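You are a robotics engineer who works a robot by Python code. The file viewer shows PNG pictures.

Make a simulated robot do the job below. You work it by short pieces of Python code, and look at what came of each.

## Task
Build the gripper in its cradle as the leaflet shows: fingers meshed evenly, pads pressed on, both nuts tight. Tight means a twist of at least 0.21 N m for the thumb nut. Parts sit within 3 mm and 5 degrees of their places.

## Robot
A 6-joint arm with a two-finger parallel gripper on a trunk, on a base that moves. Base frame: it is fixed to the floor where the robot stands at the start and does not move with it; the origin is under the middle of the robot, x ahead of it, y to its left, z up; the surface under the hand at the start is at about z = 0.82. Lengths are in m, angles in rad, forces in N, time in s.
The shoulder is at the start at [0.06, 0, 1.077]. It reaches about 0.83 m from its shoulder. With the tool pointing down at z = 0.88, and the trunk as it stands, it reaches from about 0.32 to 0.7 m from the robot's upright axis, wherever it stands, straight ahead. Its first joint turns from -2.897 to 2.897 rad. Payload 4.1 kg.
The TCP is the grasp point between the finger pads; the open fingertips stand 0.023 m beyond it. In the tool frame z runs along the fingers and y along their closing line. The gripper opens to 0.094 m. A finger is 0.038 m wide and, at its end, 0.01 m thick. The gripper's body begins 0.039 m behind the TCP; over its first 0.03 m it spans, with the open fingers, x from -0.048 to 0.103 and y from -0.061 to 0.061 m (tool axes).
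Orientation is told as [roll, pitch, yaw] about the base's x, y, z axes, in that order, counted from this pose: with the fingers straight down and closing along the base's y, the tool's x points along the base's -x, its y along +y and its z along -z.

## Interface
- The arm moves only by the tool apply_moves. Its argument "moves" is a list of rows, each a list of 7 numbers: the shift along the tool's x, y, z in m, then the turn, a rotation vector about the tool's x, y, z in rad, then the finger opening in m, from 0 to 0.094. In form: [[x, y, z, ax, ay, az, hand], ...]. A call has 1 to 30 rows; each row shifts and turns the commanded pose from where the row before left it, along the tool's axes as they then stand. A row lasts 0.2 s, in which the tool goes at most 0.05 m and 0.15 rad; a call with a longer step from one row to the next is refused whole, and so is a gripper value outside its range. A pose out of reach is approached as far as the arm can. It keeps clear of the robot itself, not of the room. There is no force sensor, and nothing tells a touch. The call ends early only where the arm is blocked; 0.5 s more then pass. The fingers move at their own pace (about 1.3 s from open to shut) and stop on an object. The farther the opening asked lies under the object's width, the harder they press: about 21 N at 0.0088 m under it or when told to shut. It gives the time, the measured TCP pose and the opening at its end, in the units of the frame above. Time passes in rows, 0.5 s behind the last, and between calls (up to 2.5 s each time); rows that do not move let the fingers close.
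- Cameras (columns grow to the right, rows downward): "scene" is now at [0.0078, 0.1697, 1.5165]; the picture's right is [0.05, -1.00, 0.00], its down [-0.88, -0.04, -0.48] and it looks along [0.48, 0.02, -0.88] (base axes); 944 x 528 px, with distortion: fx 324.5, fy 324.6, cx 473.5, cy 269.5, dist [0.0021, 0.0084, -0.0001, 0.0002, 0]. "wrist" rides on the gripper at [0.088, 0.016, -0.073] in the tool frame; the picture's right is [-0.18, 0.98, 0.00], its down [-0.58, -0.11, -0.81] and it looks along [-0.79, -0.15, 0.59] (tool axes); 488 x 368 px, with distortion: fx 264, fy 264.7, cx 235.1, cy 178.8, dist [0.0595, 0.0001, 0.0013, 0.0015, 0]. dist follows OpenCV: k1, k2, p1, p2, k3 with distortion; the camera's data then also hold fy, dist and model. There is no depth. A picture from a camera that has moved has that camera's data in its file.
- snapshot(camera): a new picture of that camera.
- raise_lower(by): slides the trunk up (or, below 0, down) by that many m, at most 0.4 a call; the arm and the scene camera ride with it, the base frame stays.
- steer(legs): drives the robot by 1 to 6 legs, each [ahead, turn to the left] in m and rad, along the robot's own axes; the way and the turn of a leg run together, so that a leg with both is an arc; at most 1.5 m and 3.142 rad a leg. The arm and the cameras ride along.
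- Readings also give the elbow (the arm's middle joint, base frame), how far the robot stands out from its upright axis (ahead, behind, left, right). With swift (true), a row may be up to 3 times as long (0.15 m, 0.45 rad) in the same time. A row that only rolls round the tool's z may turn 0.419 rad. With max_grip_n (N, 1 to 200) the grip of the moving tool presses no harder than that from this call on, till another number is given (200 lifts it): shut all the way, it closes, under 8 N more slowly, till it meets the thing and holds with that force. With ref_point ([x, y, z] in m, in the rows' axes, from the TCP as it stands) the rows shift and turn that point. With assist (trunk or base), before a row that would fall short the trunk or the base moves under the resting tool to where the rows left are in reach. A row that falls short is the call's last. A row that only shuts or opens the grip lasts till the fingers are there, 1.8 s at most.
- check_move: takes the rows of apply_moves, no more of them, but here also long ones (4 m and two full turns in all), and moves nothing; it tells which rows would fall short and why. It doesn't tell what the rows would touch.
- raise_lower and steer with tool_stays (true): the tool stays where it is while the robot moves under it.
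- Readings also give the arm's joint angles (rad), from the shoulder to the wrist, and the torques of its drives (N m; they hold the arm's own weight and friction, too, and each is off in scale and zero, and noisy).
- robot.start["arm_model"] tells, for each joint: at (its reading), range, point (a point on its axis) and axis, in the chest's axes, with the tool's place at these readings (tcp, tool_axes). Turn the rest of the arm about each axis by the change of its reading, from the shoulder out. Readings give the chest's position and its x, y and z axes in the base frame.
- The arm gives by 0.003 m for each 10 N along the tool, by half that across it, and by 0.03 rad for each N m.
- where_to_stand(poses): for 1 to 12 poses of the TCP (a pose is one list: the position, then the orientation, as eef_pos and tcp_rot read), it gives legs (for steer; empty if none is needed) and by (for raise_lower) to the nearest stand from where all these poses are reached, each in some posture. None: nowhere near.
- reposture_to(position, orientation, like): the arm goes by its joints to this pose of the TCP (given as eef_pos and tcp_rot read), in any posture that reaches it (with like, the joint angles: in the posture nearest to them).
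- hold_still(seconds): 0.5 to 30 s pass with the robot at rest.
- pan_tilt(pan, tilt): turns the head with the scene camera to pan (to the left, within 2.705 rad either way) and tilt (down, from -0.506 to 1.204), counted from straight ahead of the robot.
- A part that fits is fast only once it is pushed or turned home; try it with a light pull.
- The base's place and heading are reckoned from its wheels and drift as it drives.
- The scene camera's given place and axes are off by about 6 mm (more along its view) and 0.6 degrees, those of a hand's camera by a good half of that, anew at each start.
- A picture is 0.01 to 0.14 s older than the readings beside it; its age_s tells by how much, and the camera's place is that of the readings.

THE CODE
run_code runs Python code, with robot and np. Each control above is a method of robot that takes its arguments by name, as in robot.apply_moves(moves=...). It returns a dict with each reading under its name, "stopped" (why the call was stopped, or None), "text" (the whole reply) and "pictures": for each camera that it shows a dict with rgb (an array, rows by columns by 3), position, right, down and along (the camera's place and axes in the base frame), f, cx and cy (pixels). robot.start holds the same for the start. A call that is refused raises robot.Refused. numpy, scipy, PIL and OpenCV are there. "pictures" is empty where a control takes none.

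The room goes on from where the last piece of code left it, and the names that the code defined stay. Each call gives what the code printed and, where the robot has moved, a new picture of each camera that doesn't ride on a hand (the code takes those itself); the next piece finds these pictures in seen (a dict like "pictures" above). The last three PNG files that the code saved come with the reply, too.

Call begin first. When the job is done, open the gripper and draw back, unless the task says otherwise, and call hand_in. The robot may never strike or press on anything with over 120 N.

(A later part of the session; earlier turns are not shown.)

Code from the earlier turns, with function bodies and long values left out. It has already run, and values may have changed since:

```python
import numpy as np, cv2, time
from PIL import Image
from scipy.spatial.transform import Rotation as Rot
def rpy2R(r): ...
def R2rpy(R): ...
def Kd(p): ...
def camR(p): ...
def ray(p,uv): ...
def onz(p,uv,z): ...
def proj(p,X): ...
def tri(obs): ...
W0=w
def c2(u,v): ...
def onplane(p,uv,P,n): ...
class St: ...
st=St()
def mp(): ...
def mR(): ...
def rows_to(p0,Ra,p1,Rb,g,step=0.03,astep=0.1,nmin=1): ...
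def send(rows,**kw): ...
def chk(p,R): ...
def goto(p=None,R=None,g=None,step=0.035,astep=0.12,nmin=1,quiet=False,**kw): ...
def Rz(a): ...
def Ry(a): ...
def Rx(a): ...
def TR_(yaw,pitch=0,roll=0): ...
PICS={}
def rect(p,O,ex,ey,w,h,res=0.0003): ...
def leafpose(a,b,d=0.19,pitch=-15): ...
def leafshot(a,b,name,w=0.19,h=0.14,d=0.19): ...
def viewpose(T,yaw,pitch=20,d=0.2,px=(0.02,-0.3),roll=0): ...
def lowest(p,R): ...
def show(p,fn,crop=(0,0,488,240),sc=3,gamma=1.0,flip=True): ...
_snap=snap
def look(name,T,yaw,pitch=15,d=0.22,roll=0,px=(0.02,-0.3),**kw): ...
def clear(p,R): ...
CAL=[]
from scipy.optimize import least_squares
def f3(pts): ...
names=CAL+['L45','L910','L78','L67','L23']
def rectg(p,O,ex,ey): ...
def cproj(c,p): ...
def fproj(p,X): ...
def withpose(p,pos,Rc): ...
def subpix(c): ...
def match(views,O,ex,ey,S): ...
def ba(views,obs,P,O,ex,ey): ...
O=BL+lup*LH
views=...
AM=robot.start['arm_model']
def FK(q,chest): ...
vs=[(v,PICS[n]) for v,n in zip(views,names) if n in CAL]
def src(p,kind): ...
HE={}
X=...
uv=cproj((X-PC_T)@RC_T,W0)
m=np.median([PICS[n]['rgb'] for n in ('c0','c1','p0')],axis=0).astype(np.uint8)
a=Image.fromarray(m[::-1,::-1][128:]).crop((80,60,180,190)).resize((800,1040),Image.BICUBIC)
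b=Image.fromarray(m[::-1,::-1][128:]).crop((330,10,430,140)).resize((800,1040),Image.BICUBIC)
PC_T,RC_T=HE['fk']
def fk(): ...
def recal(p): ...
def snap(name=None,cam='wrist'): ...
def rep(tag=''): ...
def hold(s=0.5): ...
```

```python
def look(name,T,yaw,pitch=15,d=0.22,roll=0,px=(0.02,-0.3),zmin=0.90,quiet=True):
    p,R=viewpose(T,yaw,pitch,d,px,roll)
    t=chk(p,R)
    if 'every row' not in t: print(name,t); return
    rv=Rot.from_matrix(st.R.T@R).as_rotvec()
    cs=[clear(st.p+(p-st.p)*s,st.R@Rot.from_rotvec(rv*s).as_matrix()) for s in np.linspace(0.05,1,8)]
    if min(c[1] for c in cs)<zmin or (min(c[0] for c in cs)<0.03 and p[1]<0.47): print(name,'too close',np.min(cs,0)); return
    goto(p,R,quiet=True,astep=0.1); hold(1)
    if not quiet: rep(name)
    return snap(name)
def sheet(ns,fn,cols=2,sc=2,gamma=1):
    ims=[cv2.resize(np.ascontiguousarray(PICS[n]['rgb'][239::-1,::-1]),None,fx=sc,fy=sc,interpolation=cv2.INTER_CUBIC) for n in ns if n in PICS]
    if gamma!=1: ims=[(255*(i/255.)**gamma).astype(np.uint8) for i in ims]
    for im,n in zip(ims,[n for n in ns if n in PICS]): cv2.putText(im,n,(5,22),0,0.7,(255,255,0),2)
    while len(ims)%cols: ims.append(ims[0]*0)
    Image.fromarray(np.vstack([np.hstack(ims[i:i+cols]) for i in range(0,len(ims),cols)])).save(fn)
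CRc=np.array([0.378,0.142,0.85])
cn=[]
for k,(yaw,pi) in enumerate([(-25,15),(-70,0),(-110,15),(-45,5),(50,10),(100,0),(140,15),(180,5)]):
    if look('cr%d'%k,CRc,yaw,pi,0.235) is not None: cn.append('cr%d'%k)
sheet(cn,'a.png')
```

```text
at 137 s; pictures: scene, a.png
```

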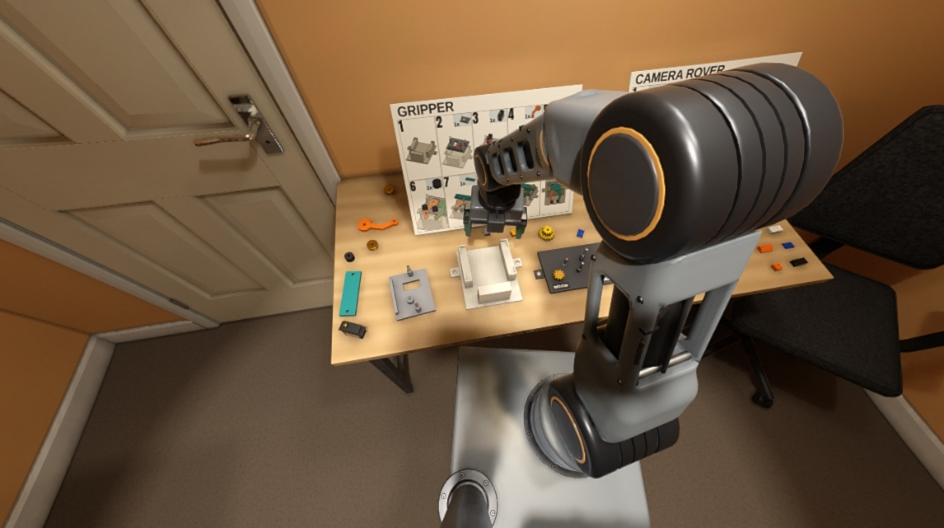

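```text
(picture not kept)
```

```python
def fs(X,Y,k=1952/1936,sc=2):
    X=(X+.5)*k;Y=(Y+.5)*k
    return (487.5-(X%(488*sc))/sc,239.5-(Y%(240*sc))/sc)
def g3(x,y): return tuple(f3([(x,y)])[0])
Pn=PICS
pts=dict(
 bBL=[(Pn['c0'],g3(644,535)),(Pn['c1'],g3(658,625)),(Pn['cr1'],fs(1622,321)),(Pn['cr5'],fs(1330,1154)),(Pn['cr7'],fs(1493,1568))],
 bBR=[(Pn['c0'],g3(975,515)),(Pn['c1'],g3(975,607)),(Pn['cr1'],fs(1574,176)),(Pn['cr5'],fs(1336,1312)),(Pn['cr7'],fs(1343,1614))],
 bFL=[(Pn['c0'],g3(641,645)),(Pn['cr1'],fs(1684,318)),(Pn['cr7'],fs(1477,1543))],
 bFR=[(Pn['c0'],g3(1005,622)),(Pn['cr1'],fs(1621,174)),(Pn['cr5'],fs(1266,1329)),(Pn['cr7'],fs(1334,1584))],
 wLB=[(Pn['c1'],g3(590,187)),(Pn['cr4'],fs(459,1064)),(Pn['cr5'],fs(1576,1102))],
 wRB=[(Pn['c1'],g3(962,183)),(Pn['cr4'],fs(686,1151)),(Pn['cr0'],fs(475,103))],
 wLF=[(Pn['c1'],g3(565,525)),(Pn['cr4'],fs(335,1217)),(Pn['cr6'],fs(511,1575))],
 wRF=[(Pn['c1'],g3(1031,501)),(Pn['cr2'],fs(457,626)),(Pn['cr0'],fs(633,220))],
 baFR=[(Pn['cr7'],fs(1288,1665)),(Pn['cr6'],fs(259,1796))],
 baFL=[(Pn['cr7'],fs(1517,1591)),(Pn['cr4'],fs(254,1366)),(Pn['cr2'],fs(716,775))],
 baBL=[(Pn['cr7'],fs(1703,1862)),(Pn['cr3'],fs(1224,874))],
 wRin=[(Pn['c1'],g3(907,184)),(Pn['cr4'],fs(648,1139)),(Pn['cr0'],fs(450,122))],
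 scrL=[(Pn['c0'],g3(538,412)),(Pn['c1'],g3(535,377)),(Pn['cr0'],fs(318,423))],
 tabL=[(Pn['c0'],g3(501,452)),(Pn['c1'],g3(501,417)),(Pn['cr0'],fs(318,470))])
Q={}
for k,o in pts.items():
    X,e=tri(o); Q[k]=X; print(k,X,np.abs(e).max())
C0=np.mean([Q[k] for k in('wLB','wRB','wLF','wRF')],0)
d=Q['wLB']+Q['wLF']-Q['wRB']-Q['wRF']; yaw0=np.degrees(np.arctan2(-d[0],d[1])); print(C0,yaw0)
for k in Q: print(k,np.round(Rz(yaw0).T@(Q[k]-[C0[0],C0[1],0.82])*1e3,1))
```

```text
bBL [0.3214 0.1678 0.8756] 0.9
bBR [0.3376 0.0983 0.8756] 1.0
bFL [0.3008 0.1633 0.8753] 1.2
bFR [0.3169 0.0938 0.8749] 1.3
wLB [0.4371 0.2195 0.8572] 0.9
wRB [0.4607 0.1017 0.8609] 0.4
wLF [0.3399 0.1978 0.8574] 1.3
wRF [0.3664 0.0812 0.8608] 1.1
baFR [0.3179 0.0632 0.8232] 0.2
baFL [0.2882 0.1915 0.8233] 0.6
baBL [0.4386 0.2253 0.8221] 0.2
wRin [0.458  0.1185 0.8586] 0.5
scrL [0.3833 0.2261 0.823 ] 0.3
tabL [0.3698 0.2327 0.8202] 0.3
[0.401  0.15   0.8591] 12.04235372751586
bBL [-74.2  34.   55.6]
bBR [-72.9 -37.4  55.6]
bFL [-95.2  33.9  55.3]
bFR [-94.  -37.4  54.9]
wLB [49.8 60.4 37.2]
wRB [ 48.2 -59.7  40.9]
wLF [-49.8  59.5  37.4]
wRF [-48.2 -60.2  40.8]
baFR [-99.4 -67.6   3.2]
baFL [-101.7   64.1    3.3]
baBL [52.4 65.8  2.1]
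wRin [ 49.2 -42.8  38.6]
scrL [-1.4 78.1  3. ]
tabL [-13.3  87.4   0.2]
at 137 s; pictures: none, as the robot has not moved
```

```python
open('fitlib.py','w').write(r'''
import numpy as np, cv2
from scipy.spatial.transform import Rotation as Rot
from scipy.ndimage import map_coordinates
from PIL import Image
def cproj(c,p):
    z=np.maximum(c[:,2],1e-3); x=c[:,0]/z;y=c[:,1]/z; r2=x*x+y*y; k1,k2,p1,p2,k3=p['dist']
    f=1+k1*r2+k2*r2*r2
    return np.c_[(x*f+2*p1*x*y+p2*(r2+2*x*x))*p['f']+p['cx'],(y*f+p1*(r2+2*y*y)+2*p2*x*y)*p['fy']+p['cy']]
def camR(p):
    u,s,vt=np.linalg.svd(np.array([p['right'],p['down'],p['along']],float).T); return u@vt
def box(x0,x1,y0,y1,z0,z1,e='tvb'):
    x0,x1=min(x0,x1),max(x0,x1);y0,y1=min(y0,y1),max(y0,y1)
    return ('prism',np.array([(x0,y0),(x1,y0),(x1,y1),(x0,y1)],float),z0,z1,e)
def prism(P,z0,z1,e='tvb'): return ('prism',np.array(P,float),z0,z1,e)
def cyl(x,y,r,z0,z1,e='tvb'): return ('cyl',x,y,r,z0,z1,e)
def circ(x,y,r,z,a0=0,a1=360): return ('circ',x,y,r,z,a0,a1)
def poly(P,z=None,closed=True):
    P=np.array(P,float)
    if z is not None: P=np.c_[P,np.full(len(P),z)]
    return ('poly',P,closed)
def arc(x,y,r,z,n,a0=0,a1=360):
    a=np.radians(np.linspace(a0,a1,n+1)); P=np.c_[x+r*np.cos(a),y+r*np.sin(a),np.full(n+1,z)]
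    m=(a[1:]+a[:-1])/2; M=np.c_[x+r*np.cos(m),y+r*np.sin(m),np.full(n,z)]; d=(P[1:]-P[:-1])/2
    return M-d,M+d
def segs(prims,cam):
    A=[];B=[];C=[]
    def add(a,b,c=0): a=np.atleast_2d(a);A.append(a);B.append(np.atleast_2d(b));C.append(np.full(len(a),c))
    for q in prims:
        if q[0]=='prism':
            P,z0,z1,e=q[1:]; T=np.c_[P,np.full(len(P),z1)];L=np.c_[P,np.full(len(P),z0)]
            if 't' in e: add(T,np.roll(T,-1,0))
            if 'b' in e: add(L,np.roll(L,-1,0))
            if 'v' in e: add(L,T)
        elif q[0]=='cyl':
            x,y,r,z0,z1,e=q[1:]
            if 't' in e: add(*arc(x,y,r,z1,28),1)
            if 'b' in e: add(*arc(x,y,r,z0,28),1)
            if 'v' in e:
                d=np.array([cam[0]-x,cam[1]-y]);D=np.linalg.norm(d);a0=np.arctan2(d[1],d[0]);da=np.arccos(min(1,r/D))
                for a in(a0-da,a0+da): add([x+r*np.cos(a),y+r*np.sin(a),z0],[x+r*np.cos(a),y+r*np.sin(a),z1])
        elif q[0]=='circ':
            x,y,r,z,a0,a1=q[1:]; add(*arc(x,y,r,z,max(3,int(28*abs(a1-a0)/360)),a0,a1),1)
        elif q[0]=='poly':
            P=q[1]
            if q[2]: add(P,np.roll(P,-1,0))
            else: add(P[:-1],P[1:])
    if not A: return np.zeros((0,3)),np.zeros((0,3)),np.zeros(0)
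    return np.vstack(A),np.vstack(B),np.concatenate(C)
def hidden(prims,cam,X,eps=0.06):
    D=X-cam; H=np.zeros(len(X),bool)
    def slab(n,c,t0,t1):
        den=D@n; num=c-eps-cam@n
        with np.errstate(all='ignore'): t=num/den
        t0=np.where(den<0,np.maximum(t0,t),t0); t1=np.where(den>0,np.minimum(t1,t),t1)
        return t0,np.where((den==0)&(num<0),-1,t1)
    for q in prims:
        if q[0] not in('prism','cyl'): continue
        t0=np.zeros(len(X));t1=np.ones(len(X))
        z0,z1=(q[2],q[3]) if q[0]=='prism' else (q[4],q[5])
        t0,t1=slab(np.array([0,0,1.]),z1,t0,t1);t0,t1=slab(np.array([0,0,-1.]),-z0+(2*eps),t0,t1)
        if q[0]=='prism':
            P=q[1];c=P.mean(0)
            for a,b in zip(P,np.roll(P,-1,0)):
                n=np.array([b[1]-a[1],a[0]-b[0]]);n/=np.linalg.norm(n)
                if n@(a-c)<0:n=-n
                t0,t1=slab(np.r_[n,0],n@a,t0,t1)
        else:
            o=cam[:2]-np.array(q[1:3]);a=(D[:,:2]**2).sum(1);b=D[:,:2]@o;c=o@o-(q[3]-eps)**2;di=b*b-a*c
            s=np.sqrt(np.maximum(di,0)); t0=np.maximum(t0,(-b-s)/a);t1=np.where(di>0,np.minimum(t1,(-b+s)/a),-1)
        H|=t1>t0
    return H
def pose(P,k):
    return Rot.from_euler('xyz',[P.get(k+'rx',0),P.get(k+'ry',0),P.get(k+'rz',0)],degrees=True).as_matrix(),np.array([P.get(k+'x',0),P.get(k+'y',0),P.get(k+'z',0)],float)
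def comp(a,b): return a[0]@b[0],a[0]@b[1]+a[1]
def inv(a): return a[0].T,-a[0].T@a[1]
I3=(np.eye(3),np.zeros(3))
# scene(P,pic) -> list of (frame (R,t), prims, kind); kind 'w' world, 't' tool frame; upper case: hides only
class Fit:
    def __init__(s,scene,P,pics,HE,maskf):
        s.scene=scene;s.P=dict(P);s.pics=pics;s.HE=HE;s.maskf=maskf;s.d=[np.array(p.get('d',np.zeros(6)),float) for p in pics]
        s.im=[cv2.GaussianBlur((p['rgb'].astype(np.float32)/255)**0.75*255,(0,0),0.6) for p in pics]
        s.co=[None]*len(pics)
    def tool(s,i,d=None):
        d=s.d[i] if d is None else d; p=s.pics[i]
        return Rot.from_rotvec(np.radians(d[3:])).as_matrix()@p['fR'],p['fp']*1e3+d[:3]
    def frames(s,i,P,d=None):
        pc,Rc=s.HE
        H=(Rot.from_rotvec(np.radians([P.get('Hrx',0),P.get('Hry',0),P.get('Hrz',0)])).as_matrix()@Rc,pc*1e3+np.array([P.get('Hx',0),P.get('Hy',0),P.get('Hz',0)]))
        Cw=inv(comp(s.tool(i,d),H));Ct=inv(H)
        return [(comp(Cw if k in'wW' else Ct,F),pr,k) for F,pr,k in s.scene(P,s.pics[i])]
    def allsegs(s,fr):
        A=[];B=[];C=[];G=[]
        for j,(F,pr,k) in enumerate(fr):
            if k in'WT': continue
            a,b,c=segs(pr,inv(F)[1]);A.append(a@F[0].T+F[1]);B.append(b@F[0].T+F[1]);C.append(c);G.append(np.full(len(c),j))
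        return np.vstack(A),np.vstack(B),np.concatenate(C),np.concatenate(G)
    def samples(s,i,sp=2.5,mask=True):
        p=s.pics[i];fr=s.frames(i,s.P);A,B,C,G=s.allsegs(fr)
        L=np.linalg.norm(cproj(A,p)-cproj(B,p),axis=1);L=np.where((A[:,2]<15)|(B[:,2]<15),0,np.minimum(L,600))
        si=[];t=[]
        for k in range(len(A)):
            if L[k]<=0: continue
            if C[k]: si.append(k);t.append(.5)
            elif L[k]>2.0:
                n=max(1,int((L[k]-2)/sp));m=min(0.5,1.0/L[k]); si+=[k]*n;t+=list(m+(1-2*m)*(np.arange(n)+.5)/n)
        si=np.array(si,int);t=np.array(t);X=A[si]+(B[si]-A[si])*t[:,None]
        uv=cproj(X,p);T=(B-A)[si];T/=np.linalg.norm(T,axis=1)[:,None];tg=cproj(X+T*0.05,p)-uv;tg/=np.linalg.norm(tg,axis=1)[:,None]+1e-12
        ok=(uv[:,0]>3)&(uv[:,0]<484)&(uv[:,1]>3)&(uv[:,1]<364)&(np.abs(X[:,:2]).max(1)<1.3*X[:,2])
        if mask:
            M=s.maskf(p);ui=np.clip(np.round(uv).astype(int),0,[487,367]);ok&=M[ui[:,1],ui[:,0]]>0
        for F,pr,k in fr:
            Fi=inv(F);ok&=~hidden(pr,Fi[1],X@Fi[0].T+Fi[1])
        w=np.where(C[si]>0,np.minimum(1,L[si]/sp),1.)
        return si[ok],t[ok],uv[ok],np.c_[-tg[ok,1],tg[ok,0]],G[si][ok],w[ok]
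    def search(s,i,S,thr=3.0):
        si,t,uv,n,G,w=s.samples(i)
        if len(si)==0: s.co[i]=(si,t,uv,n,G,w,w); return
        o=np.arange(-S-1,S+1.01,0.25);tg=np.c_[n[:,1],-n[:,0]]
        pr=0
        for a in(-.8,0,.8):
            Q=(uv[:,None]+n[:,None]*o[None,:,None]+tg[:,None]*a)
            pr=pr+cv2.remap(s.im[i],Q[...,0].astype(np.float32),Q[...,1].astype(np.float32),cv2.INTER_CUBIC,borderMode=cv2.BORDER_REPLICATE)/3
        g=np.linalg.norm(pr[:,4:]-pr[:,:-4],axis=2)/3**.5;oo=o[2:-2]
        pk=np.zeros_like(g);pk[:,1:-1]=g[:,1:-1]*((g[:,1:-1]>=g[:,:-2])&(g[:,1:-1]>g[:,2:])&(g[:,1:-1]>thr))
        sc=np.sqrt(pk)*np.exp(-.5*(oo/(S*.7))**2)*(np.abs(oo)<=S);j=sc.argmax(1);r=np.arange(len(j));ok=sc[r,j]>0
        j=np.clip(j,1,g.shape[1]-2);a,b,c=g[r,j-1],g[r,j],g[r,j+1];off=oo[j]+.25*np.clip((a-c)/(2*(a-2*b+c)-1e-9),-.5,.5)
        E=uv+n*off[:,None]
        s.co[i]=(si[ok],t[ok],E[ok],n[ok],G[ok],(w*np.minimum(1,b/15))[ok],b[ok])
    def res(s,i,P,d):
        si,t,E,n=s.co[i][:4];A,B,_,_=s.allsegs(s.frames(i,P,d))
        return ((cproj(A[si]+(B[si]-A[si])*t[:,None],s.pics[i])-E)*n).sum(1)
    def run(s,free,Ss=(4,3,2,1.5,1.2),vs=(0.4,0.07),sig=0.8,prior={},pv=True,inner=2,verbose=True):
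        free=list(free);m=len(free);N=len(s.pics);P0=dict(s.P)
        for k in free: s.P.setdefault(k,0.);P0.setdefault(k,0.)
        for S in Ss:
            for i in range(N): s.search(i,S)
            for it in range(inner):
                H=np.zeros((m+6*N,m+6*N));g=np.zeros(m+6*N);R=[]
                for i in range(N):
                    r=s.res(i,s.P,s.d[i]);R.append(r)
                    if it==0:
                        J=np.zeros((len(r),m+6))
                        for k,f in enumerate(free):
                            Q=dict(s.P);Q[f]+=0.01;J[:,k]=(s.res(i,Q,s.d[i])-r)/0.01
                        if pv:
                            for k in range(6):
                                d=s.d[i].copy();d[k]+=0.01;J[:,m+k]=(s.res(i,s.P,d)-r)/0.01
                        s.__dict__.setdefault('J',{})[i]=J
                    J=s.J[i];w=s.co[i][5]/(1+(r/(0.3*S))**2)/sig**2
                    ix=np.r_[np.arange(m),m+6*i+np.arange(6)]
                    H[np.ix_(ix,ix)]+=J.T@(J*w[:,None]);g[ix]+=J.T@(w*r)
                    wv=1/np.array([vs[0]]*3+[vs[1]]*3)**2;j=m+6*i+np.arange(6);H[j,j]+=wv;g[j]+=wv*s.d[i]*pv
                for k,f in enumerate(free):
                    pr=prior.get(f,5.);mu,sd=pr if isinstance(pr,tuple) else (P0[f],pr)
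                    H[k,k]+=1/sd**2;g[k]+=(s.P[f]-mu)/sd**2
                x=-np.linalg.solve(H,g)
                for k,f in enumerate(free): s.P[f]+=x[k]
                if pv:
                    for i in range(N): s.d[i]=s.d[i]+x[m+6*i:m+6*i+6]
        s.cov=np.linalg.inv(H);s.sd=np.sqrt(np.diag(s.cov))
        if verbose:
            print('n',[len(r) for r in R],'med|r|',[round(float(np.median(np.abs(r))),2) if len(r) else None for r in R])
            print('  '.join('%s %.2f(%.2f)'%(f,s.P[f],s.sd[k]) for k,f in enumerate(free)))
        return s
    def draw(s,i,crop=None,sc=4,gamma=1.,dots=True,mask=True,pad=12):
        p=s.pics[i];si,t,uv,n,G,w=s.samples(i,sp=1.5,mask=mask)
        if crop is None:
            lo=np.maximum(uv.min(0)-pad,0).astype(int);hi=np.minimum(uv.max(0)+pad,[488,368]).astype(int);crop=(*lo,*hi)
        x0,y0,x1,y1=crop
        im=cv2.resize((255*(p['rgb'][y0:y1,x0:x1]/255.)**gamma).astype(np.uint8),None,fx=sc,fy=sc,interpolation=cv2.INTER_CUBIC)
        cols=[(255,0,0),(0,0,255),(255,0,255),(0,255,255),(255,255,0),(0,255,0)]
        if dots:
            for (u,v),g in zip(uv,G): cv2.circle(im,(int(((u-x0+.5)*sc-.5)*16),int(((v-y0+.5)*sc-.5)*16)),16,cols[g%6],-1,cv2.LINE_AA,4)
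        return np.ascontiguousarray(im[::-1,::-1])
def tile(ims,fn,W=1600):
    rows=[[]];x=0
    for im in ims:
        if x+im.shape[1]>W and rows[-1]: rows.append([]);x=0
        rows[-1].append(im);x+=im.shape[1]
    Wd=max(sum(i.shape[1] for i in r) for r in rows);out=np.zeros((sum(max(i.shape[0] for i in r) for r in rows),Wd,3),np.uint8);y=0
    for r in rows:
        x=0
        for i in r: out[y:y+i.shape[0],x:x+i.shape[1]]=i;x+=i.shape[1]
        y+=max(i.shape[0] for i in r)
    Image.fromarray(out).save(fn)
''')
exec(open('fitlib.py').read())
def gmask(p):
    key=round(p['w'],4)
    if key in gmask.c: return gmask.c[key]
    M=np.ones((368,488),np.uint8); h=p['w']/2
    for s in(-1,1):
        for (y1,z0,z1) in((0.0115,-0.025,0.0235),(0.0175,-0.04,0.0035)):
            X=np.array([(x,s*(h+y),z) for x in np.linspace(-.0192,.0192,3) for y in(0.0,y1) for z in(z0,z1)])
            cv2.fillConvexPoly(M,cv2.convexHull(np.round(cproj((X-PC_T)@RC_T,p)).astype(np.int32)),0)
        X=np.array([(x,s*(h+y),z) for x in (-.024,.024) for y in(0.002,0.022) for z in(-0.045,-0.020)])
        cv2.fillConvexPoly(M,cv2.convexHull(np.round(cproj((X-PC_T)@RC_T,p)).astype(np.int32)),0)
    cv2.fillPoly(M,[np.array([(0,240),(130,228),(420,202),(488,196),(488,368),(0,368)],np.int32)],0)
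    M=cv2.erode(M,np.ones((3,3),np.uint8)); gmask.c[key]=M; return M
gmask.c={}
def cradle(P):
    g=P.get; pr=[box(P['b0'],P['b1'],-P['bw'],P['bw'],P['tz'],P['bz']),box(P['k0'],P['k1'],-P['kw'],P['kw'],P['bz'],P['kz'])]
    for s in(-1,1):
        pr.append(box(-P['wx'],P['wx'],s*P['wi'],s*P['wo'],P['bz'],P['wz']))
        pr.append(box(P['e0'],P['e1'],s*P['bw'],s*P['ew'],P['tz'],P['ez'],'t'))
        for t in(-1,1):
            pr.append(box(t*P['px'],t*P['wx'],s*P['li'],s*P['wo'],P['wz'],P['lz'],'tv'))
            pr.append(box(t*P['lx'],t*P['px'],s*P['py'],s*P['wo'],P['wz'],P['lz'],'tv'))
    return pr
PC=dict(Cx=401.,Cy=150.,Cz=820.,Crz=12.5,tz=0.,bz=3.,b0=-100.5,b1=52.5,bw=66.,k0=-94.5,k1=-73.5,kw=35.6,kz=55.4,wx=49.,wi=43.,wo=60.,wz=35.,px=45.5,py=56.5,li=43.,lx=31.,lz=39.,e0=-12.,e1=12.,ew=88.,ez=2.)
def sc_cr(P,pic): return [(pose(P,'C'),cradle(P),'w')]
F=Fit(sc_cr,PC,[PICS[n] for n in ['c0','c1']+cn],(PC_T,RC_T),gmask)
t0=time.time()
F.run(['Cx','Cy','Crz','Crx','Cry'],Ss=(5,4,3),vs=(0.6,0.1))
F.run([k for k in PC if k!='Cz']+['Crx','Cry','Hx','Hy','Hz','Hrx','Hry','Hrz'],Ss=(4,3,2,1.5,1.2),vs=(0.4,0.07),prior=dict(Hx=.3,Hy=.2,Hz=.4,Hrx=.05,Hry=.05,Hrz=.05))
print(np.round(F.d,2),time.time()-t0)
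tile([F.draw(i,sc=3) for i in (1,3,4,6)],'a.png')
```

```text
n [605, 611, 694, 616, 535, 705, 726, 693, 609, 630] med|r| [0.53, 0.51, 0.42, 0.48, 0.42, 0.56, 0.56, 0.43, 0.62, 0.66]
Cx 400.92(0.21)  Cy 149.51(0.21)  Crz 12.97(0.04)  Crx -0.14(0.04)  Cry -0.02(0.05)
n [596, 584, 673, 612, 607, 687, 697, 688, 592, 591] med|r| [0.21, 0.14, 0.18, 0.2, 0.17, 0.2, 0.14, 0.19, 0.12, 0.16]
Cx 400.67(0.16)  Cy 149.47(0.15)  Crz 12.99(0.05)  tz 2.78(0.72)  bz 3.84(0.67)  b0 -100.57(0.27)  b1 54.39(0.16)  bw 65.81(0.17)  k0 -94.63(0.25)  k1 -73.02(0.19)  kw 35.86(0.10)  kz 55.23(0.56)  wx 48.94(0.13)  wi 42.43(0.11)  wo 60.55(0.16)  wz 34.43(0.60)  px 45.56(0.13)  py 56.97(0.15)  li 42.40(0.16)  lx 28.99(0.13)  lz 39.60(0.59)  e0 -12.27(0.10)  e1 11.18(0.13)  ew 87.97(0.25)  ez 2.68(0.69)  Crx -0.03(0.04)  Cry 0.04(0.05)  Hx 0.10(0.26)  Hy -0.03(0.14)  Hz 0.12(0.37)  Hrx -0.04(0.03)  Hry 0.01(0.03)  Hrz 0.00(0.05)
[[ 0.19  0.07  0.09  0.04 -0.02  0.05]
 [-0.29  0.    0.36  0.01 -0.01 -0.01]
 [-0.11 -0.38 -0.15 -0.03 -0.02  0.01]
 [-0.25 -0.11 -0.45  0.01  0.06  0.04]
 [ 0.3  -0.1   0.24 -0.01 -0.01  0.03]
 [ 0.01  0.1   0.1   0.05  0.01  0.01]
 [ 0.11  0.23  0.08  0.03 -0.04 -0.05]
 [-0.23 -0.03 -0.24 -0.06  0.04 -0.04]
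 [ 0.08  0.08  0.01 -0.01 -0.01 -0.03]
 [ 0.2   0.14 -0.06 -0.02 -0.   -0.03]] 4.476693391799927
at 137 s; pictures: a.png
```

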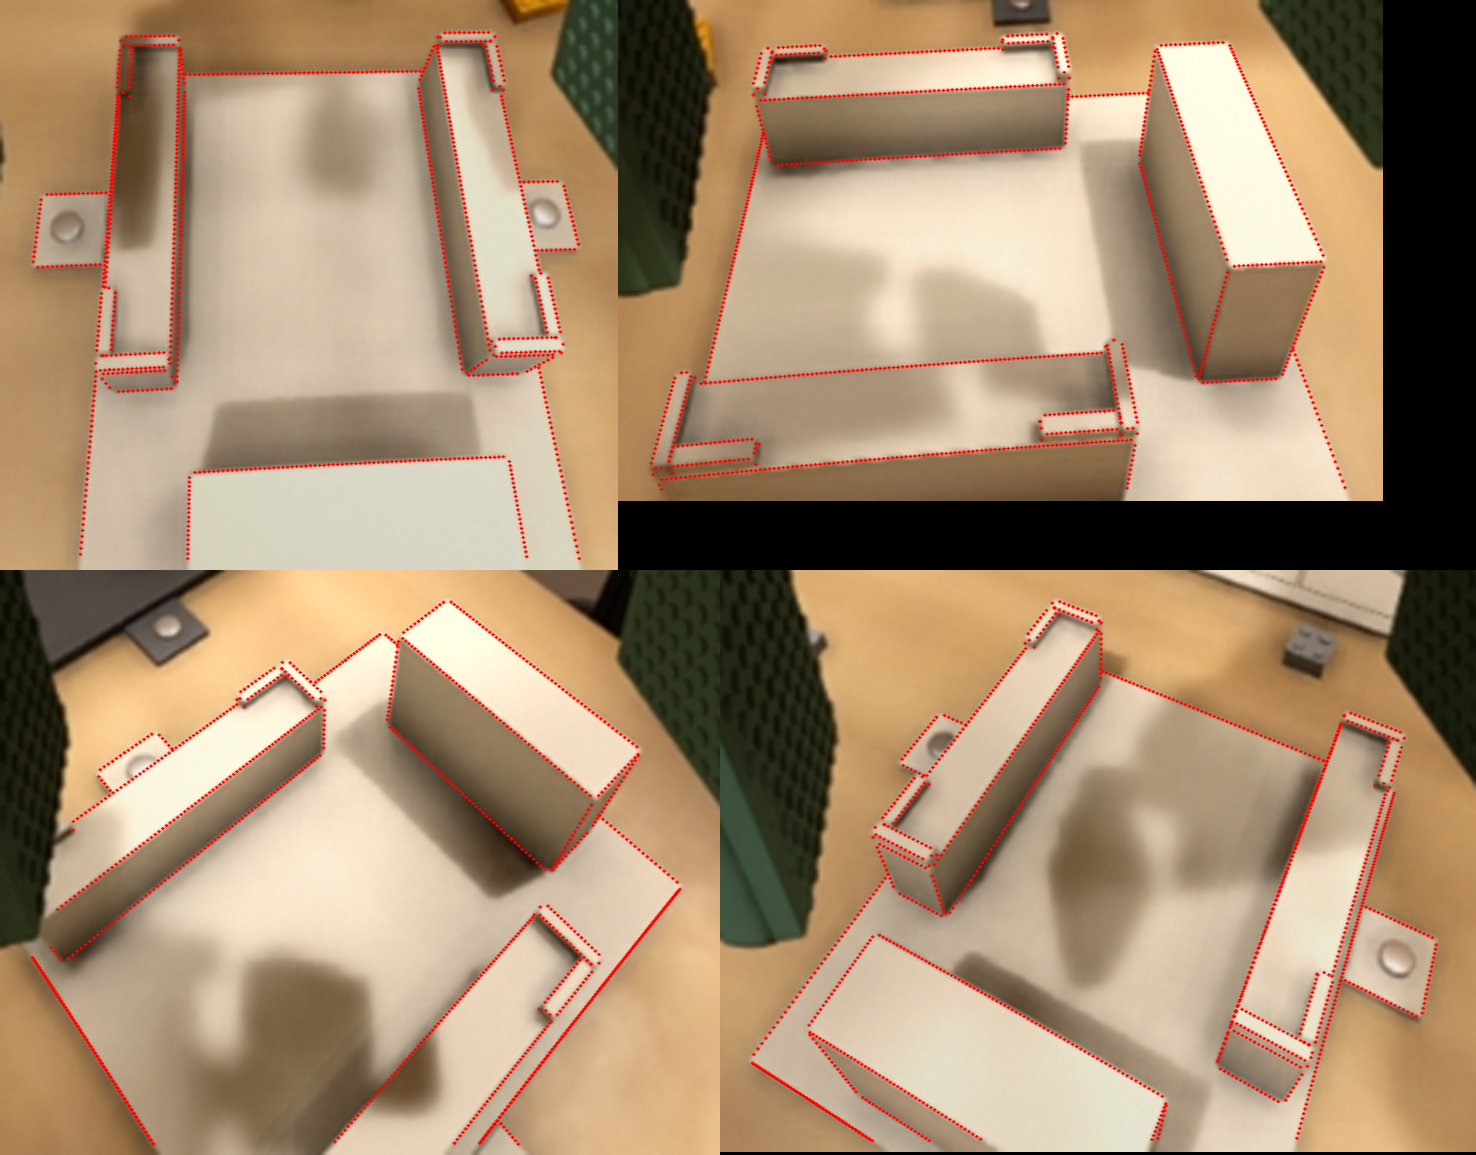

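```python
PC=dict(F.P); PC['tz']=0.
F=Fit(sc_cr,PC,[PICS[n] for n in ['c0','c1']+cn],(PC_T,RC_T),gmask)
for k in('Crx','Cry','Hx','Hy','Hz','Hrx','Hry','Hrz'): F.P[k]=0.
F.run([k for k in PC if k not in('Cz','Crx','Cry') and k[0]!='H'],Ss=(1.5,1.2,1.0),vs=(0.3,0.05))
PC=dict(F.P)
def loc(pic,scene=None,P=None,Ss=(3,2,1.2,1.2),vs=(0.5,0.06)):
    f=Fit(scene or sc_cr,P or PC,[pic],(PC_T,RC_T),gmask).run([],Ss=Ss,vs=vs,verbose=False)
    pic['d']=f.d[0]; return f.tool(0)
goto([0.36,0.14,0.96],TR_(90,0));goto([0.345,0.135,0.95],TR_(13,0)); hold(1)
R_,p0=loc(snap()); c0=st.p.copy(); print(p0-c0*1e3)
for ax in range(3):
    out=[]
    for d in [.4]*6+[-.4]*12+[.4]*6:
        e=np.zeros(3);e[ax]=d*1e-3
        goto(st.p+e,quiet=True); hold(0.5); R_,p=loc(snap()); out.append(np.r_[(st.p-c0)[ax]*1e3,p-p0,fk()[0][ax]*1e3-p0[ax]])
    print('axis',ax); print(np.round(np.array(out).T,1))
```

```text
n [598, 584, 674, 612, 523, 675, 691, 681, 594, 595] med|r| [0.23, 0.15, 0.18, 0.19, 0.19, 0.21, 0.17, 0.2, 0.14, 0.17]
Cx 400.65(0.11)  Cy 149.49(0.10)  Crz 13.00(0.02)  tz -0.67(0.46)  bz 4.43(0.25)  b0 -100.36(0.13)  b1 54.22(0.08)  bw 65.71(0.07)  k0 -94.49(0.10)  k1 -72.89(0.08)  kw 35.83(0.06)  kz 55.68(0.20)  wx 48.87(0.06)  wi 42.37(0.05)  wo 60.47(0.06)  wz 34.90(0.22)  px 45.48(0.07)  py 56.87(0.08)  li 42.34(0.12)  lx 28.94(0.12)  lz 40.07(0.21)  e0 -12.26(0.10)  e1 11.13(0.13)  ew 87.85(0.13)  ez 3.18(0.30)
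 fk [0.3616 0.1419 0.9598] err [ 1.6  1.9 -0.2] rot [-0.33 -0.14 -0.23] w 0.0941 q [-0.442, 0.187, 0.0, 2.278, -0.01, 0.677, -1.117] tq [-0.19, -10.33, 0.37, -5.32, 0.01, 0.08, 0.03]
 fk [0.3467 0.1364 0.9506] err [1.7 1.4 0.6] rot [ 0.01  0.22 -0.3 ] w 0.0941 q [-0.442, 0.173, 0.0, 2.337, 0.003, 0.635, 0.218] tq [0.01, -9.65, 0.35, -5.47, 0.05, 0.06, 0.01]
[2.0141 1.2914 0.5871]
axis 0
[[ 0.4  0.8  1.2  1.6  2.   2.4  2.   1.6  1.2  0.8  0.4  0.  -0.4 -0.8 -1.2 -1.6 -2.  -2.4 -2.  -1.6 -1.2 -0.8 -0.4  0. ]
 [ 0.   0.9  0.9  0.9  1.9  2.   1.9  0.8 -0.  -0.1 -0.1 -0.1 -0.1 -1.1 -1.1 -2.1 -2.1 -3.2 -2.  -2.1 -2.2 -2.2 -1.  -1. ]
 [-0.   0.1  0.1  0.1  0.2  0.3  0.4  0.4  0.5  0.5  0.5  0.5  0.5  0.6  0.5  0.6  0.6  0.6 -0.3  0.8  0.9  0.9  0.   0. ]
 [ 0.  -0.1 -0.1 -0.1 -0.1  0.9 -0.3 -0.3 -0.4 -0.4 -0.4 -0.4 -0.4  0.5  0.5 -0.   0.  -0.1 -0.1 -0.2 -1.3 -1.3 -0.4 -0.4]
 [-0.3  0.9  0.9  0.9  1.8  1.5  1.8  0.5 -0.5 -0.3 -0.3 -0.3 -0.3 -1.  -1.  -2.  -2.  -3.1 -2.4 -2.3 -2.1 -2.1 -1.  -1. ]]
axis 1
[[ 0.4  0.8  1.2  1.6  2.   2.4  2.   1.6  1.2  0.8  0.4  0.  -0.4 -0.8 -1.2 -1.6 -2.  -2.4 -2.  -1.6 -1.2 -0.8 -0.4  0. ]
 [ 0.  -0.1 -0.2 -0.3 -0.2 -0.2 -0.2 -1.3 -0.2 -0.2 -0.2 -0.2  0.9  0.9 -0.1 -0.  -0.  -0.  -0.  -1.2 -1.1 -0.2 -0.2 -1.3]
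 [ 0.1  1.4  1.5  2.6  2.7  2.7  1.8  2.9  1.5  1.6  0.6  0.6 -0.3 -0.3 -0.2 -1.2 -1.2 -1.2 -1.2 -1.2 -1.2  0.   0.1  1.2]
 [-0.5  0.4 -0.7 -0.7  0.3  0.2  0.2  0.1 -0.1 -0.1 -0.1 -0.1 -0.2 -0.2 -0.3 -0.3 -0.3 -0.3 -0.3 -0.4 -0.4 -0.5 -1.6 -0.7]
 [ 0.1  1.2  1.3  2.6  2.4  2.4  1.7  2.4  1.2  1.2  0.4  0.4 -0.8 -0.2 -0.4 -1.3 -1.3 -1.3 -1.3 -0.9 -0.9  0.2 -0.   1.4]]
axis 2
[[ 0.4  0.8  1.2  1.6  2.   2.4  2.   1.6  1.2  0.8  0.4  0.  -0.4 -0.8 -1.2 -1.6 -2.  -2.4 -2.  -1.6 -1.2 -0.8 -0.4  0. ]
 [-1.3 -1.3 -1.3 -1.2 -1.2 -0.3 -0.5 -0.4 -0.5 -0.6 -0.6 -0.6 -0.5 -0.6 -0.5 -0.5 -0.5 -0.5 -0.5 -0.5 -0.5 -0.5 -0.5 -0.6]
 [ 1.2  0.2  0.2  0.5  0.5  0.5 -0.4  0.6  0.8  0.7  0.7  0.8  0.8  0.9  0.9  1.   1.   0.   0.   0.   0.   1.2  1.2  1.2]
 [-0.7  0.2  0.2  1.3  1.2  1.2  1.9  1.9  0.8  0.8  0.8 -0.3 -0.3 -1.4 -1.4 -2.4 -2.3 -2.4 -2.5 -2.5 -2.5 -2.5 -1.1 -1.2]
 [-0.5  0.6  0.6  0.9  0.9  1.2  2.2  1.6  0.6  1.2  1.2 -0.  -0.  -1.  -1.  -2.7 -2.7 -2.3 -2.1 -2.1 -2.1 -2.7 -1.  -1. ]]
at 210 s; pictures: scene
```

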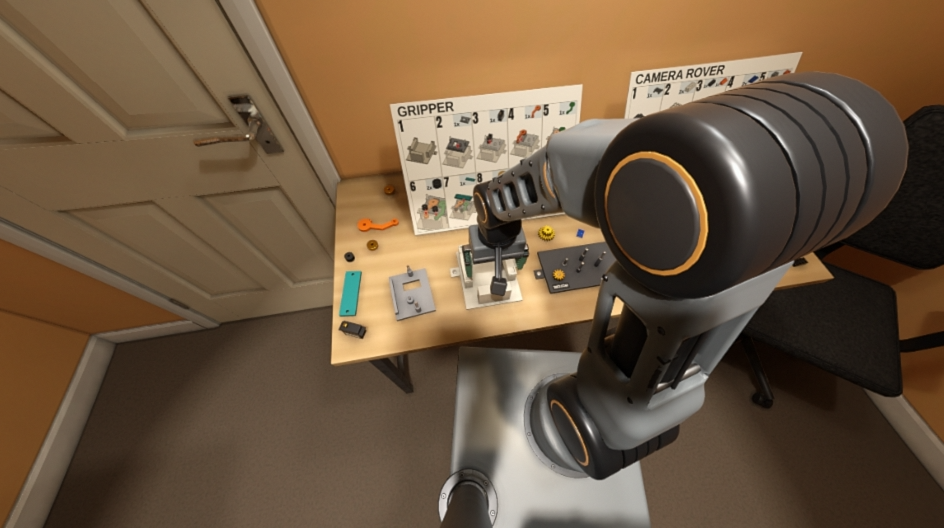

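```python
R0_,p0=loc(snap()); out=[]
for k in range(10):
    goto(quiet=True,nmin=2); R_,p=loc(snap(),vs=(0.5,0.15)); out.append(np.r_[p-p0,np.degrees(Rot.from_matrix(R_@R0_.T).as_rotvec())])
print(np.round(np.array(out).T,2))
for ax,RR in ((2,Rz),(1,Ry)):
    out=[];a=0
    for d in [.2]*6+[-.2]*6:
        goto(R=RR(d)@st.R,quiet=True);a+=d; R_,p=loc(snap(),vs=(0.5,0.15)); out.append(np.r_[a,p-p0,np.degrees(Rot.from_matrix(R_@R0_.T).as_rotvec())])
    print(np.round(np.array(out).T,2))
rep()
```

```text
[[ 0.06  0.06  0.06  0.06  0.06  0.05  0.06  0.07  0.06  0.05]
 [-0.13 -0.15 -0.14 -0.15 -0.14 -0.14 -0.14 -0.13 -0.14 -0.14]
 [ 0.1   0.11  0.1   0.12  0.11  0.1   0.11  0.11  0.1   0.09]
 [ 0.06  0.07  0.06  0.07  0.07  0.07  0.07  0.06  0.07  0.06]
 [ 0.05  0.06  0.06  0.06  0.06  0.06  0.06  0.06  0.06  0.05]
 [-0.02 -0.01 -0.02 -0.01 -0.01 -0.01 -0.01 -0.02 -0.02 -0.01]]
[[ 0.2   0.4   0.6   0.8   1.    1.2   1.    0.8   0.6   0.4   0.2   0.  ]
 [ 0.02  0.08 -0.74  0.12 -0.23 -0.25 -0.24 -0.24 -0.26 -0.3   0.27  0.7 ]
 [-0.3  -1.04 -1.08 -0.91 -0.84 -0.87 -0.86 -0.85 -0.7  -0.61 -0.61 -0.41]
 [ 1.1   0.26 -0.27  1.09  0.75  0.71  0.71  0.71  0.69  0.71  1.3   1.65]
 [ 0.13  0.08  0.05  0.08  0.07  0.07  0.06  0.07  0.02  0.01  0.05  0.  ]
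 [ 0.06  0.01  0.04  0.08  0.07  0.08  0.08  0.06  0.05  0.05  0.11  0.04]
 [ 0.04  0.51  0.51  0.88  1.03  1.03  1.02  1.02  0.9   0.53  0.53  0.39]]
[[ 0.2   0.4   0.6   0.8   1.    1.2   1.    0.8   0.6   0.4   0.2   0.  ]
 [ 0.73 -0.64 -0.73 -0.62 -0.59 -0.52 -0.52  0.03  0.29  0.33  0.19  0.48]
 [-0.44 -0.47 -0.36 -0.31 -0.15 -0.17 -0.15 -0.13 -0.05 -0.07 -0.1   0.04]
 [ 1.65  1.4   1.48  1.37  1.36  1.21  1.2   1.14  1.2   1.21  1.04  1.13]
 [ 0.03  0.02  0.02  0.01 -0.03 -0.04 -0.06 -0.04 -0.02 -0.01 -0.    0.03]
 [ 0.06  0.05  0.43  0.55  0.9   1.05  1.05  0.73  0.57  0.58  0.21  0.04]
 [-0.03 -0.01  0.03 -0.01 -0.02 -0.04 -0.03 -0.03 -0.01 -0.01 -0.01  0.04]]
 fk [0.3472 0.1376 0.9503] err [2.2 2.6 0.3] rot [-0.02  0.2  -0.08] w 0.0941 q [-0.445, 0.176, 0.0, 2.334, 0.002, 0.635, 0.218] tq [0.39, -9.22, 0.4, -5.54, 0.04, 0.05, 0.02]
at 224 s; pictures: scene
```

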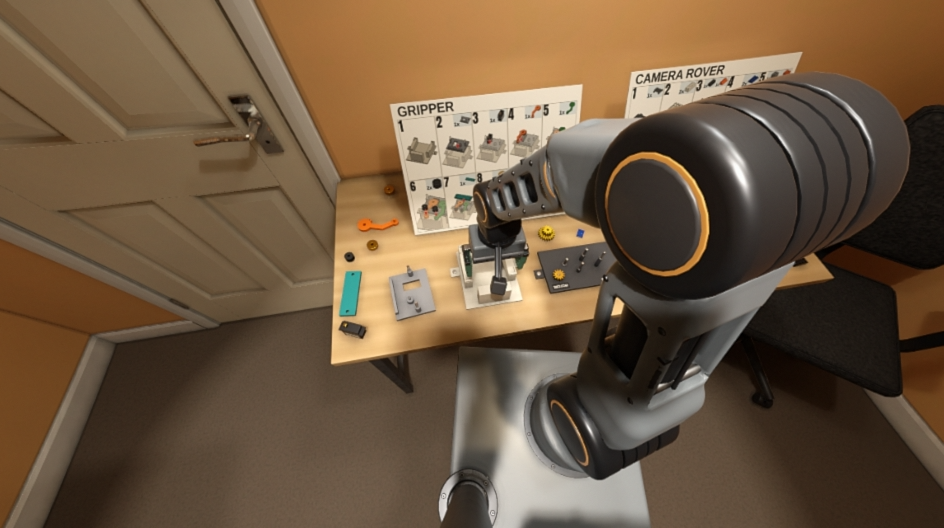

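```python
PLc=np.array([0.325,0.325,0.83])
pn=[]
for k,(yaw,pi,d) in enumerate([(10,0,.22),(-35,10,.2),(-75,0,.2),(55,5,.2),(105,0,.2),(150,15,.2),(195,10,.21)]):
    if look('pl%d'%k,PLc,yaw,pi,d,zmin=0.885) is not None: pn.append('pl%d'%k)
def sheet(ns,fn,cols=2,sc=2,gamma=1,crop=(44,0,444,240)):
    ns=[n for n in ns if n in PICS]; x0,y0,x1,y1=crop
    ims=[cv2.resize(np.ascontiguousarray(PICS[n]['rgb'][y0:y1,x0:x1][::-1,::-1]),None,fx=sc,fy=sc,interpolation=cv2.INTER_CUBIC) for n in ns]
    if gamma!=1: ims=[(255*(i/255.)**gamma).astype(np.uint8) for i in ims]
    for im,n in zip(ims,ns): cv2.putText(im,n,(5,22),0,0.7,(255,255,0),2)
    while len(ims)%cols: ims.append(ims[0]*0)
    Image.fromarray(np.vstack([np.hstack(ims[i:i+cols]) for i in range(0,len(ims),cols)])).save(fn)
    SH[fn]=(ns,cols,sc,crop)
SH={}
def at(fn,X,Y):
    ns,cols,sc,(x0,y0,x1,y1)=SH[fn]; w=(x1-x0)*sc;h=(y1-y0)*sc
    n=ns[int(Y//h)*cols+int(X//w)]
    return PICS[n],(x1-.5-(X%w+.5)/sc,y1-.5-(Y%h+.5)/sc)
sheet(pn[:4],'a.png');sheet(pn[4:],'b.png')
```

```text
at 249 s; pictures: scene, a.png, b.png
```

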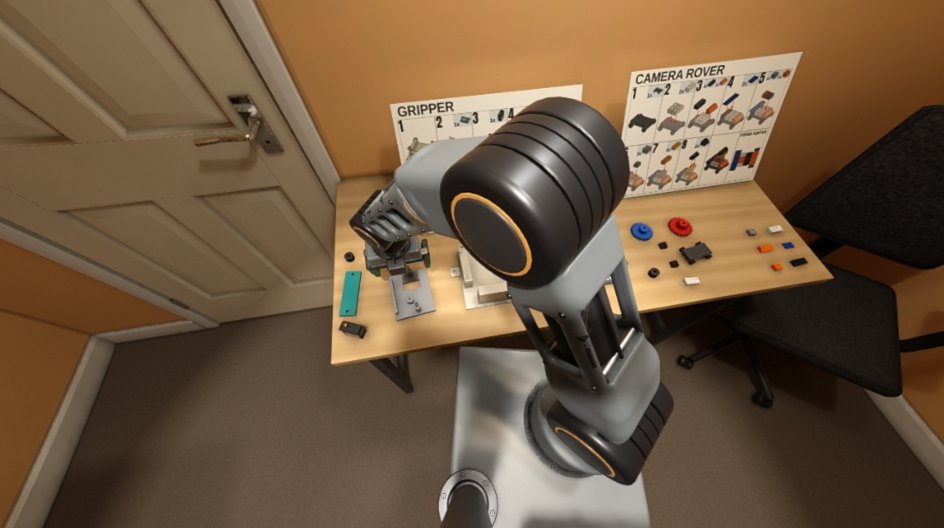

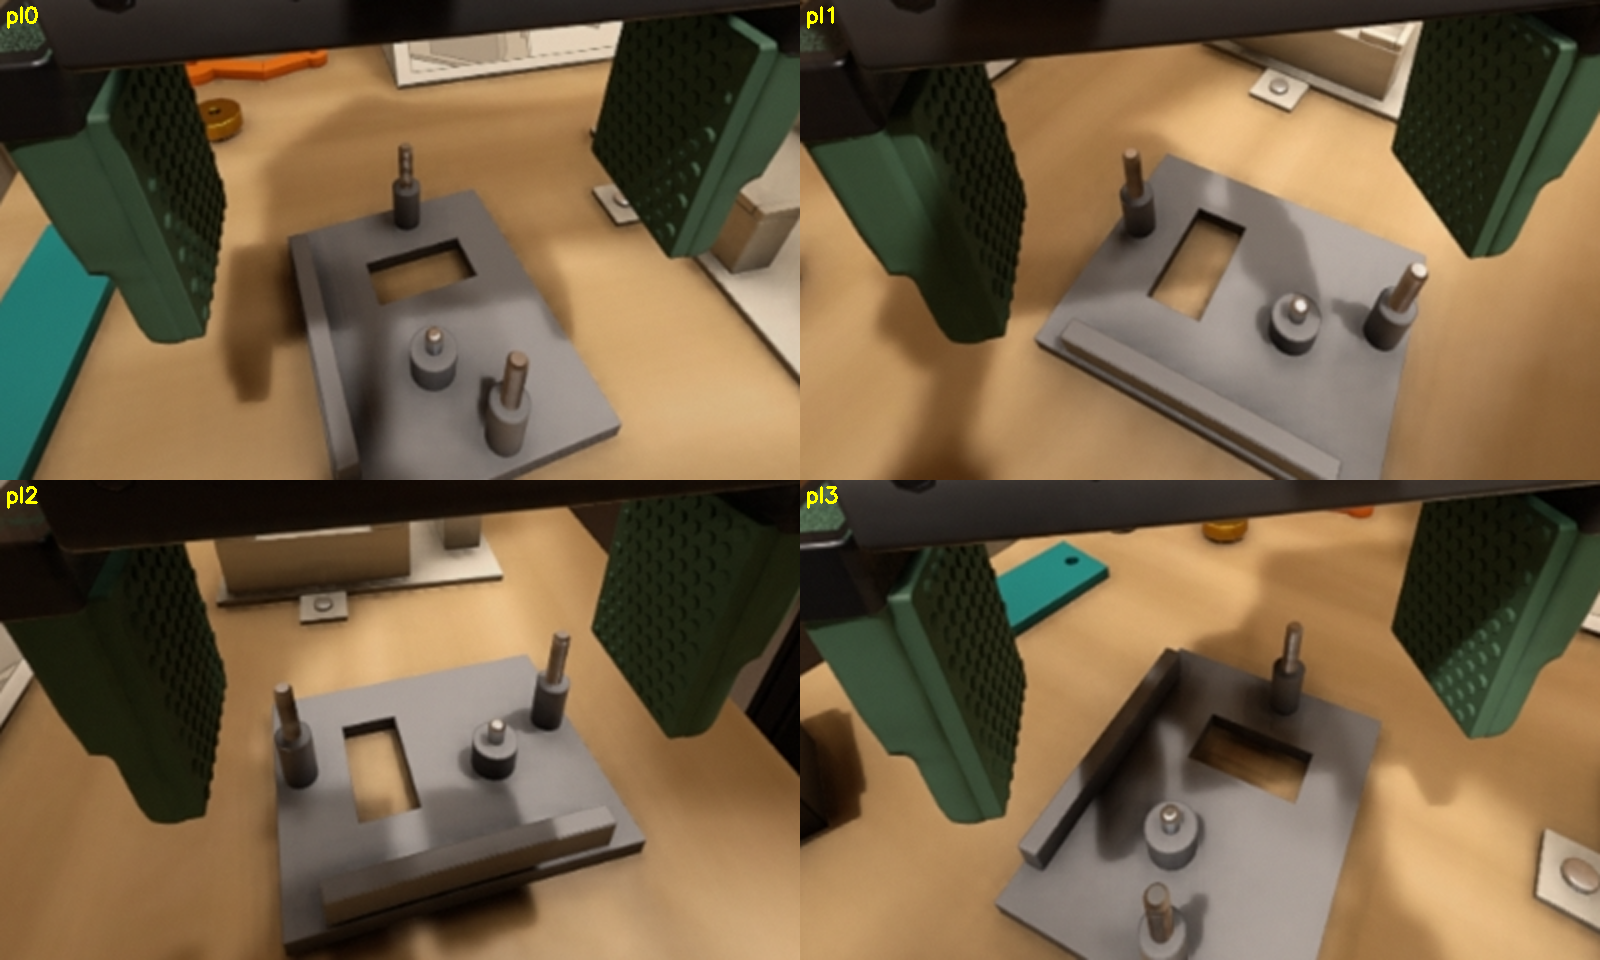

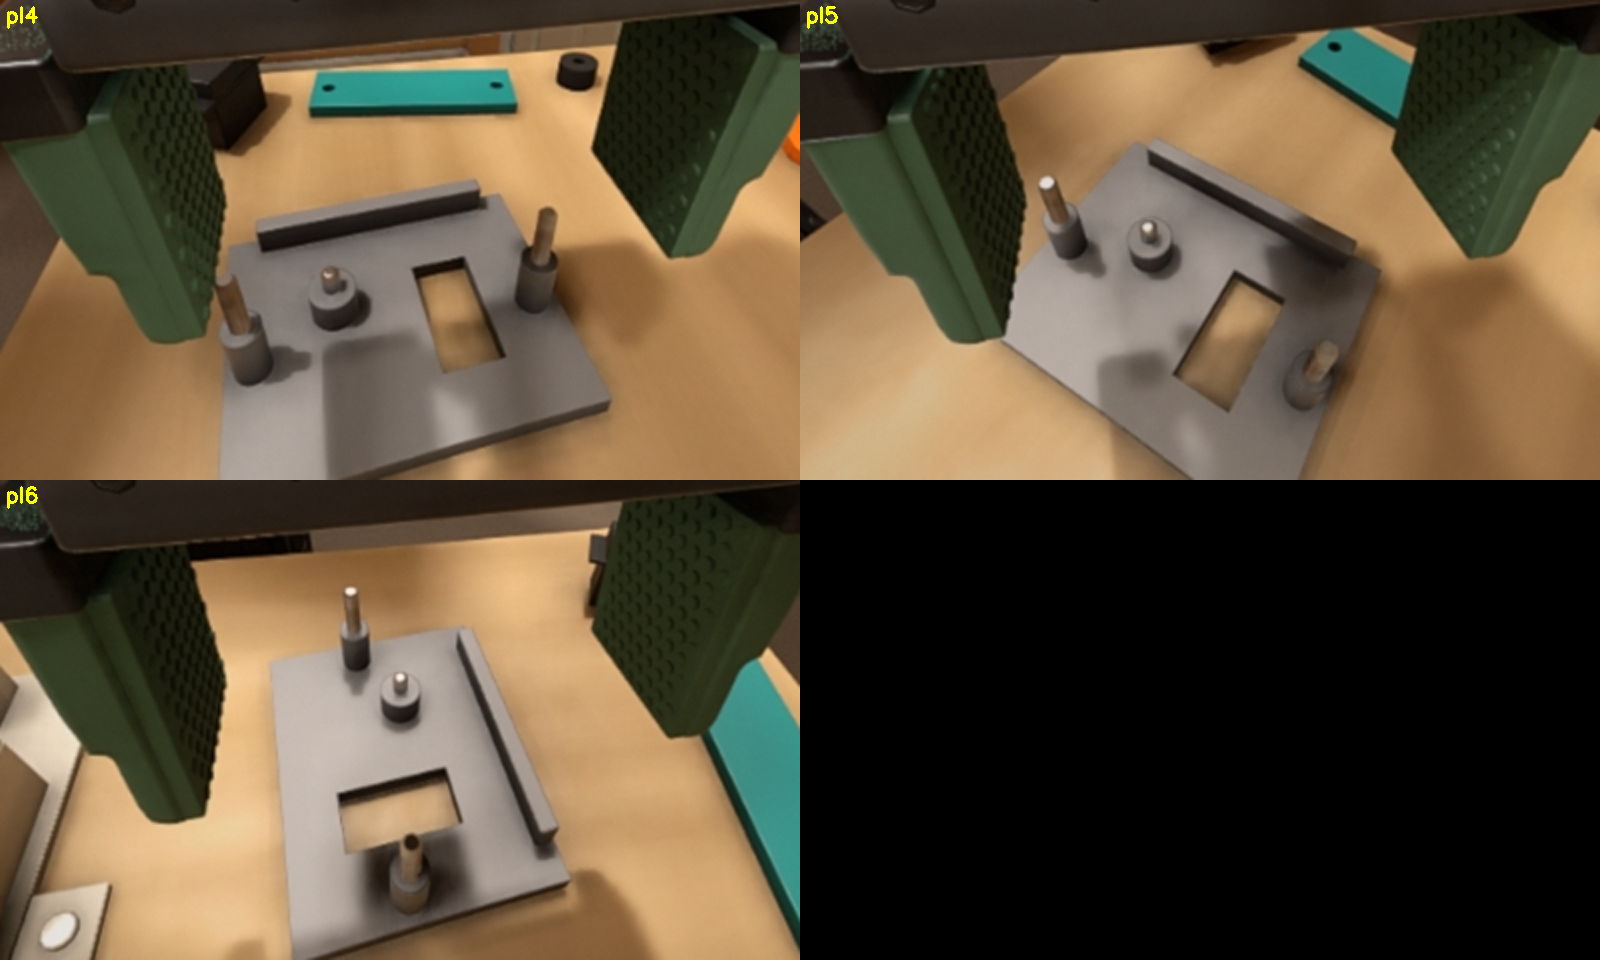

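```python
A_=lambda x,y:at('a.png',x,y); B_=lambda x,y:at('b.png',x,y)
pts=dict(BL=[A_(474,190),A_(1168,153),A_(1381,720),B_(610,399)],BR=[A_(620,425),A_(529,655),B_(271,661)],FL=[A_(1035,339),B_(500,195),B_(1381,269),B_(569,879)],FR=[A_(645,841),A_(997,903),B_(1136,143)],
 sL=[A_(405,147),A_(1131,152),A_(282,687),B_(548,212),B_(411,841)],sR=[A_(518,359),A_(1418,270),A_(562,635),B_(1046,182),B_(351,591)],pv=[A_(434,334),A_(1299,303),A_(497,724),B_(1148,225),B_(400,677)],
 wFL=[A_(367,265),A_(1147,295),B_(464,257)],wBL=[A_(458,239),A_(1200,209),B_(504,357)],wFR=[A_(381,304),B_(413,267),B_(1234,271)],wBR=[A_(475,274),A_(1245,228),B_(1173,374)],
 rLb=[A_(1076,320),B_(481,188),B_(1348,252)],rRf=[A_(1020,850),B_(257,222),B_(1156,141)])
Q={}
for k,o in pts.items():
    X,e=tri(o); Q[k]=X; print(k,X,np.abs(e).max())
C0=np.mean([Q[k] for k in('BL','BR','FL','FR')],0)
d=Q['BL']+Q['FL']-Q['BR']-Q['FR']; yaw0=np.degrees(np.arctan2(-d[0],d[1])); print(C0,yaw0)
for k in Q: print(k,np.round(Rz(yaw0).T@(Q[k]-[C0[0],C0[1],0.82])*1e3,1))
```

```text
BL [0.3868 0.2961 0.8277] 1.2
BR [0.2814 0.2603 0.8273] 0.7
FL [0.3586 0.3803 0.8262] 0.7
FR [0.2533 0.3434 0.8263] 0.6
sL [0.3671 0.3281 0.8708] 0.7
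sR [0.2781 0.2976 0.8709] 0.7
pv [0.2996 0.3186 0.8481] 0.6
wFL [0.3435 0.3446 0.827 ] 0.4
wBL [0.3563 0.3061 0.8273] 0.5
wFR [0.3245 0.3375 0.828 ] 0.6
wBR [0.3376 0.2999 0.8275] 0.6
rLb [0.3487 0.369  0.8398] 1.3
rRf [0.265  0.3463 0.8378] 1.0
[0.32   0.32   0.8269] -70.96027423604895
BL [44.4 55.3  7.7]
BR [ 43.8 -56.    7.3]
FL [-44.4  56.2   6.2]
FR [-43.8 -55.5   6.3]
sL [ 7.7 47.1 50.8]
sR [  7.5 -46.9  50.9]
pv [ -5.4 -19.8  28.1]
wFL [-15.5  30.2   7. ]
wBL [25.  29.7  7.3]
wFR [-15.1  10.    8. ]
wBR [24.8 10.   7.5]
rLb [-37.   43.1  19.8]
rRf [-42.8 -43.5  17.8]
at 249 s; pictures: none, as the robot has not moved
```

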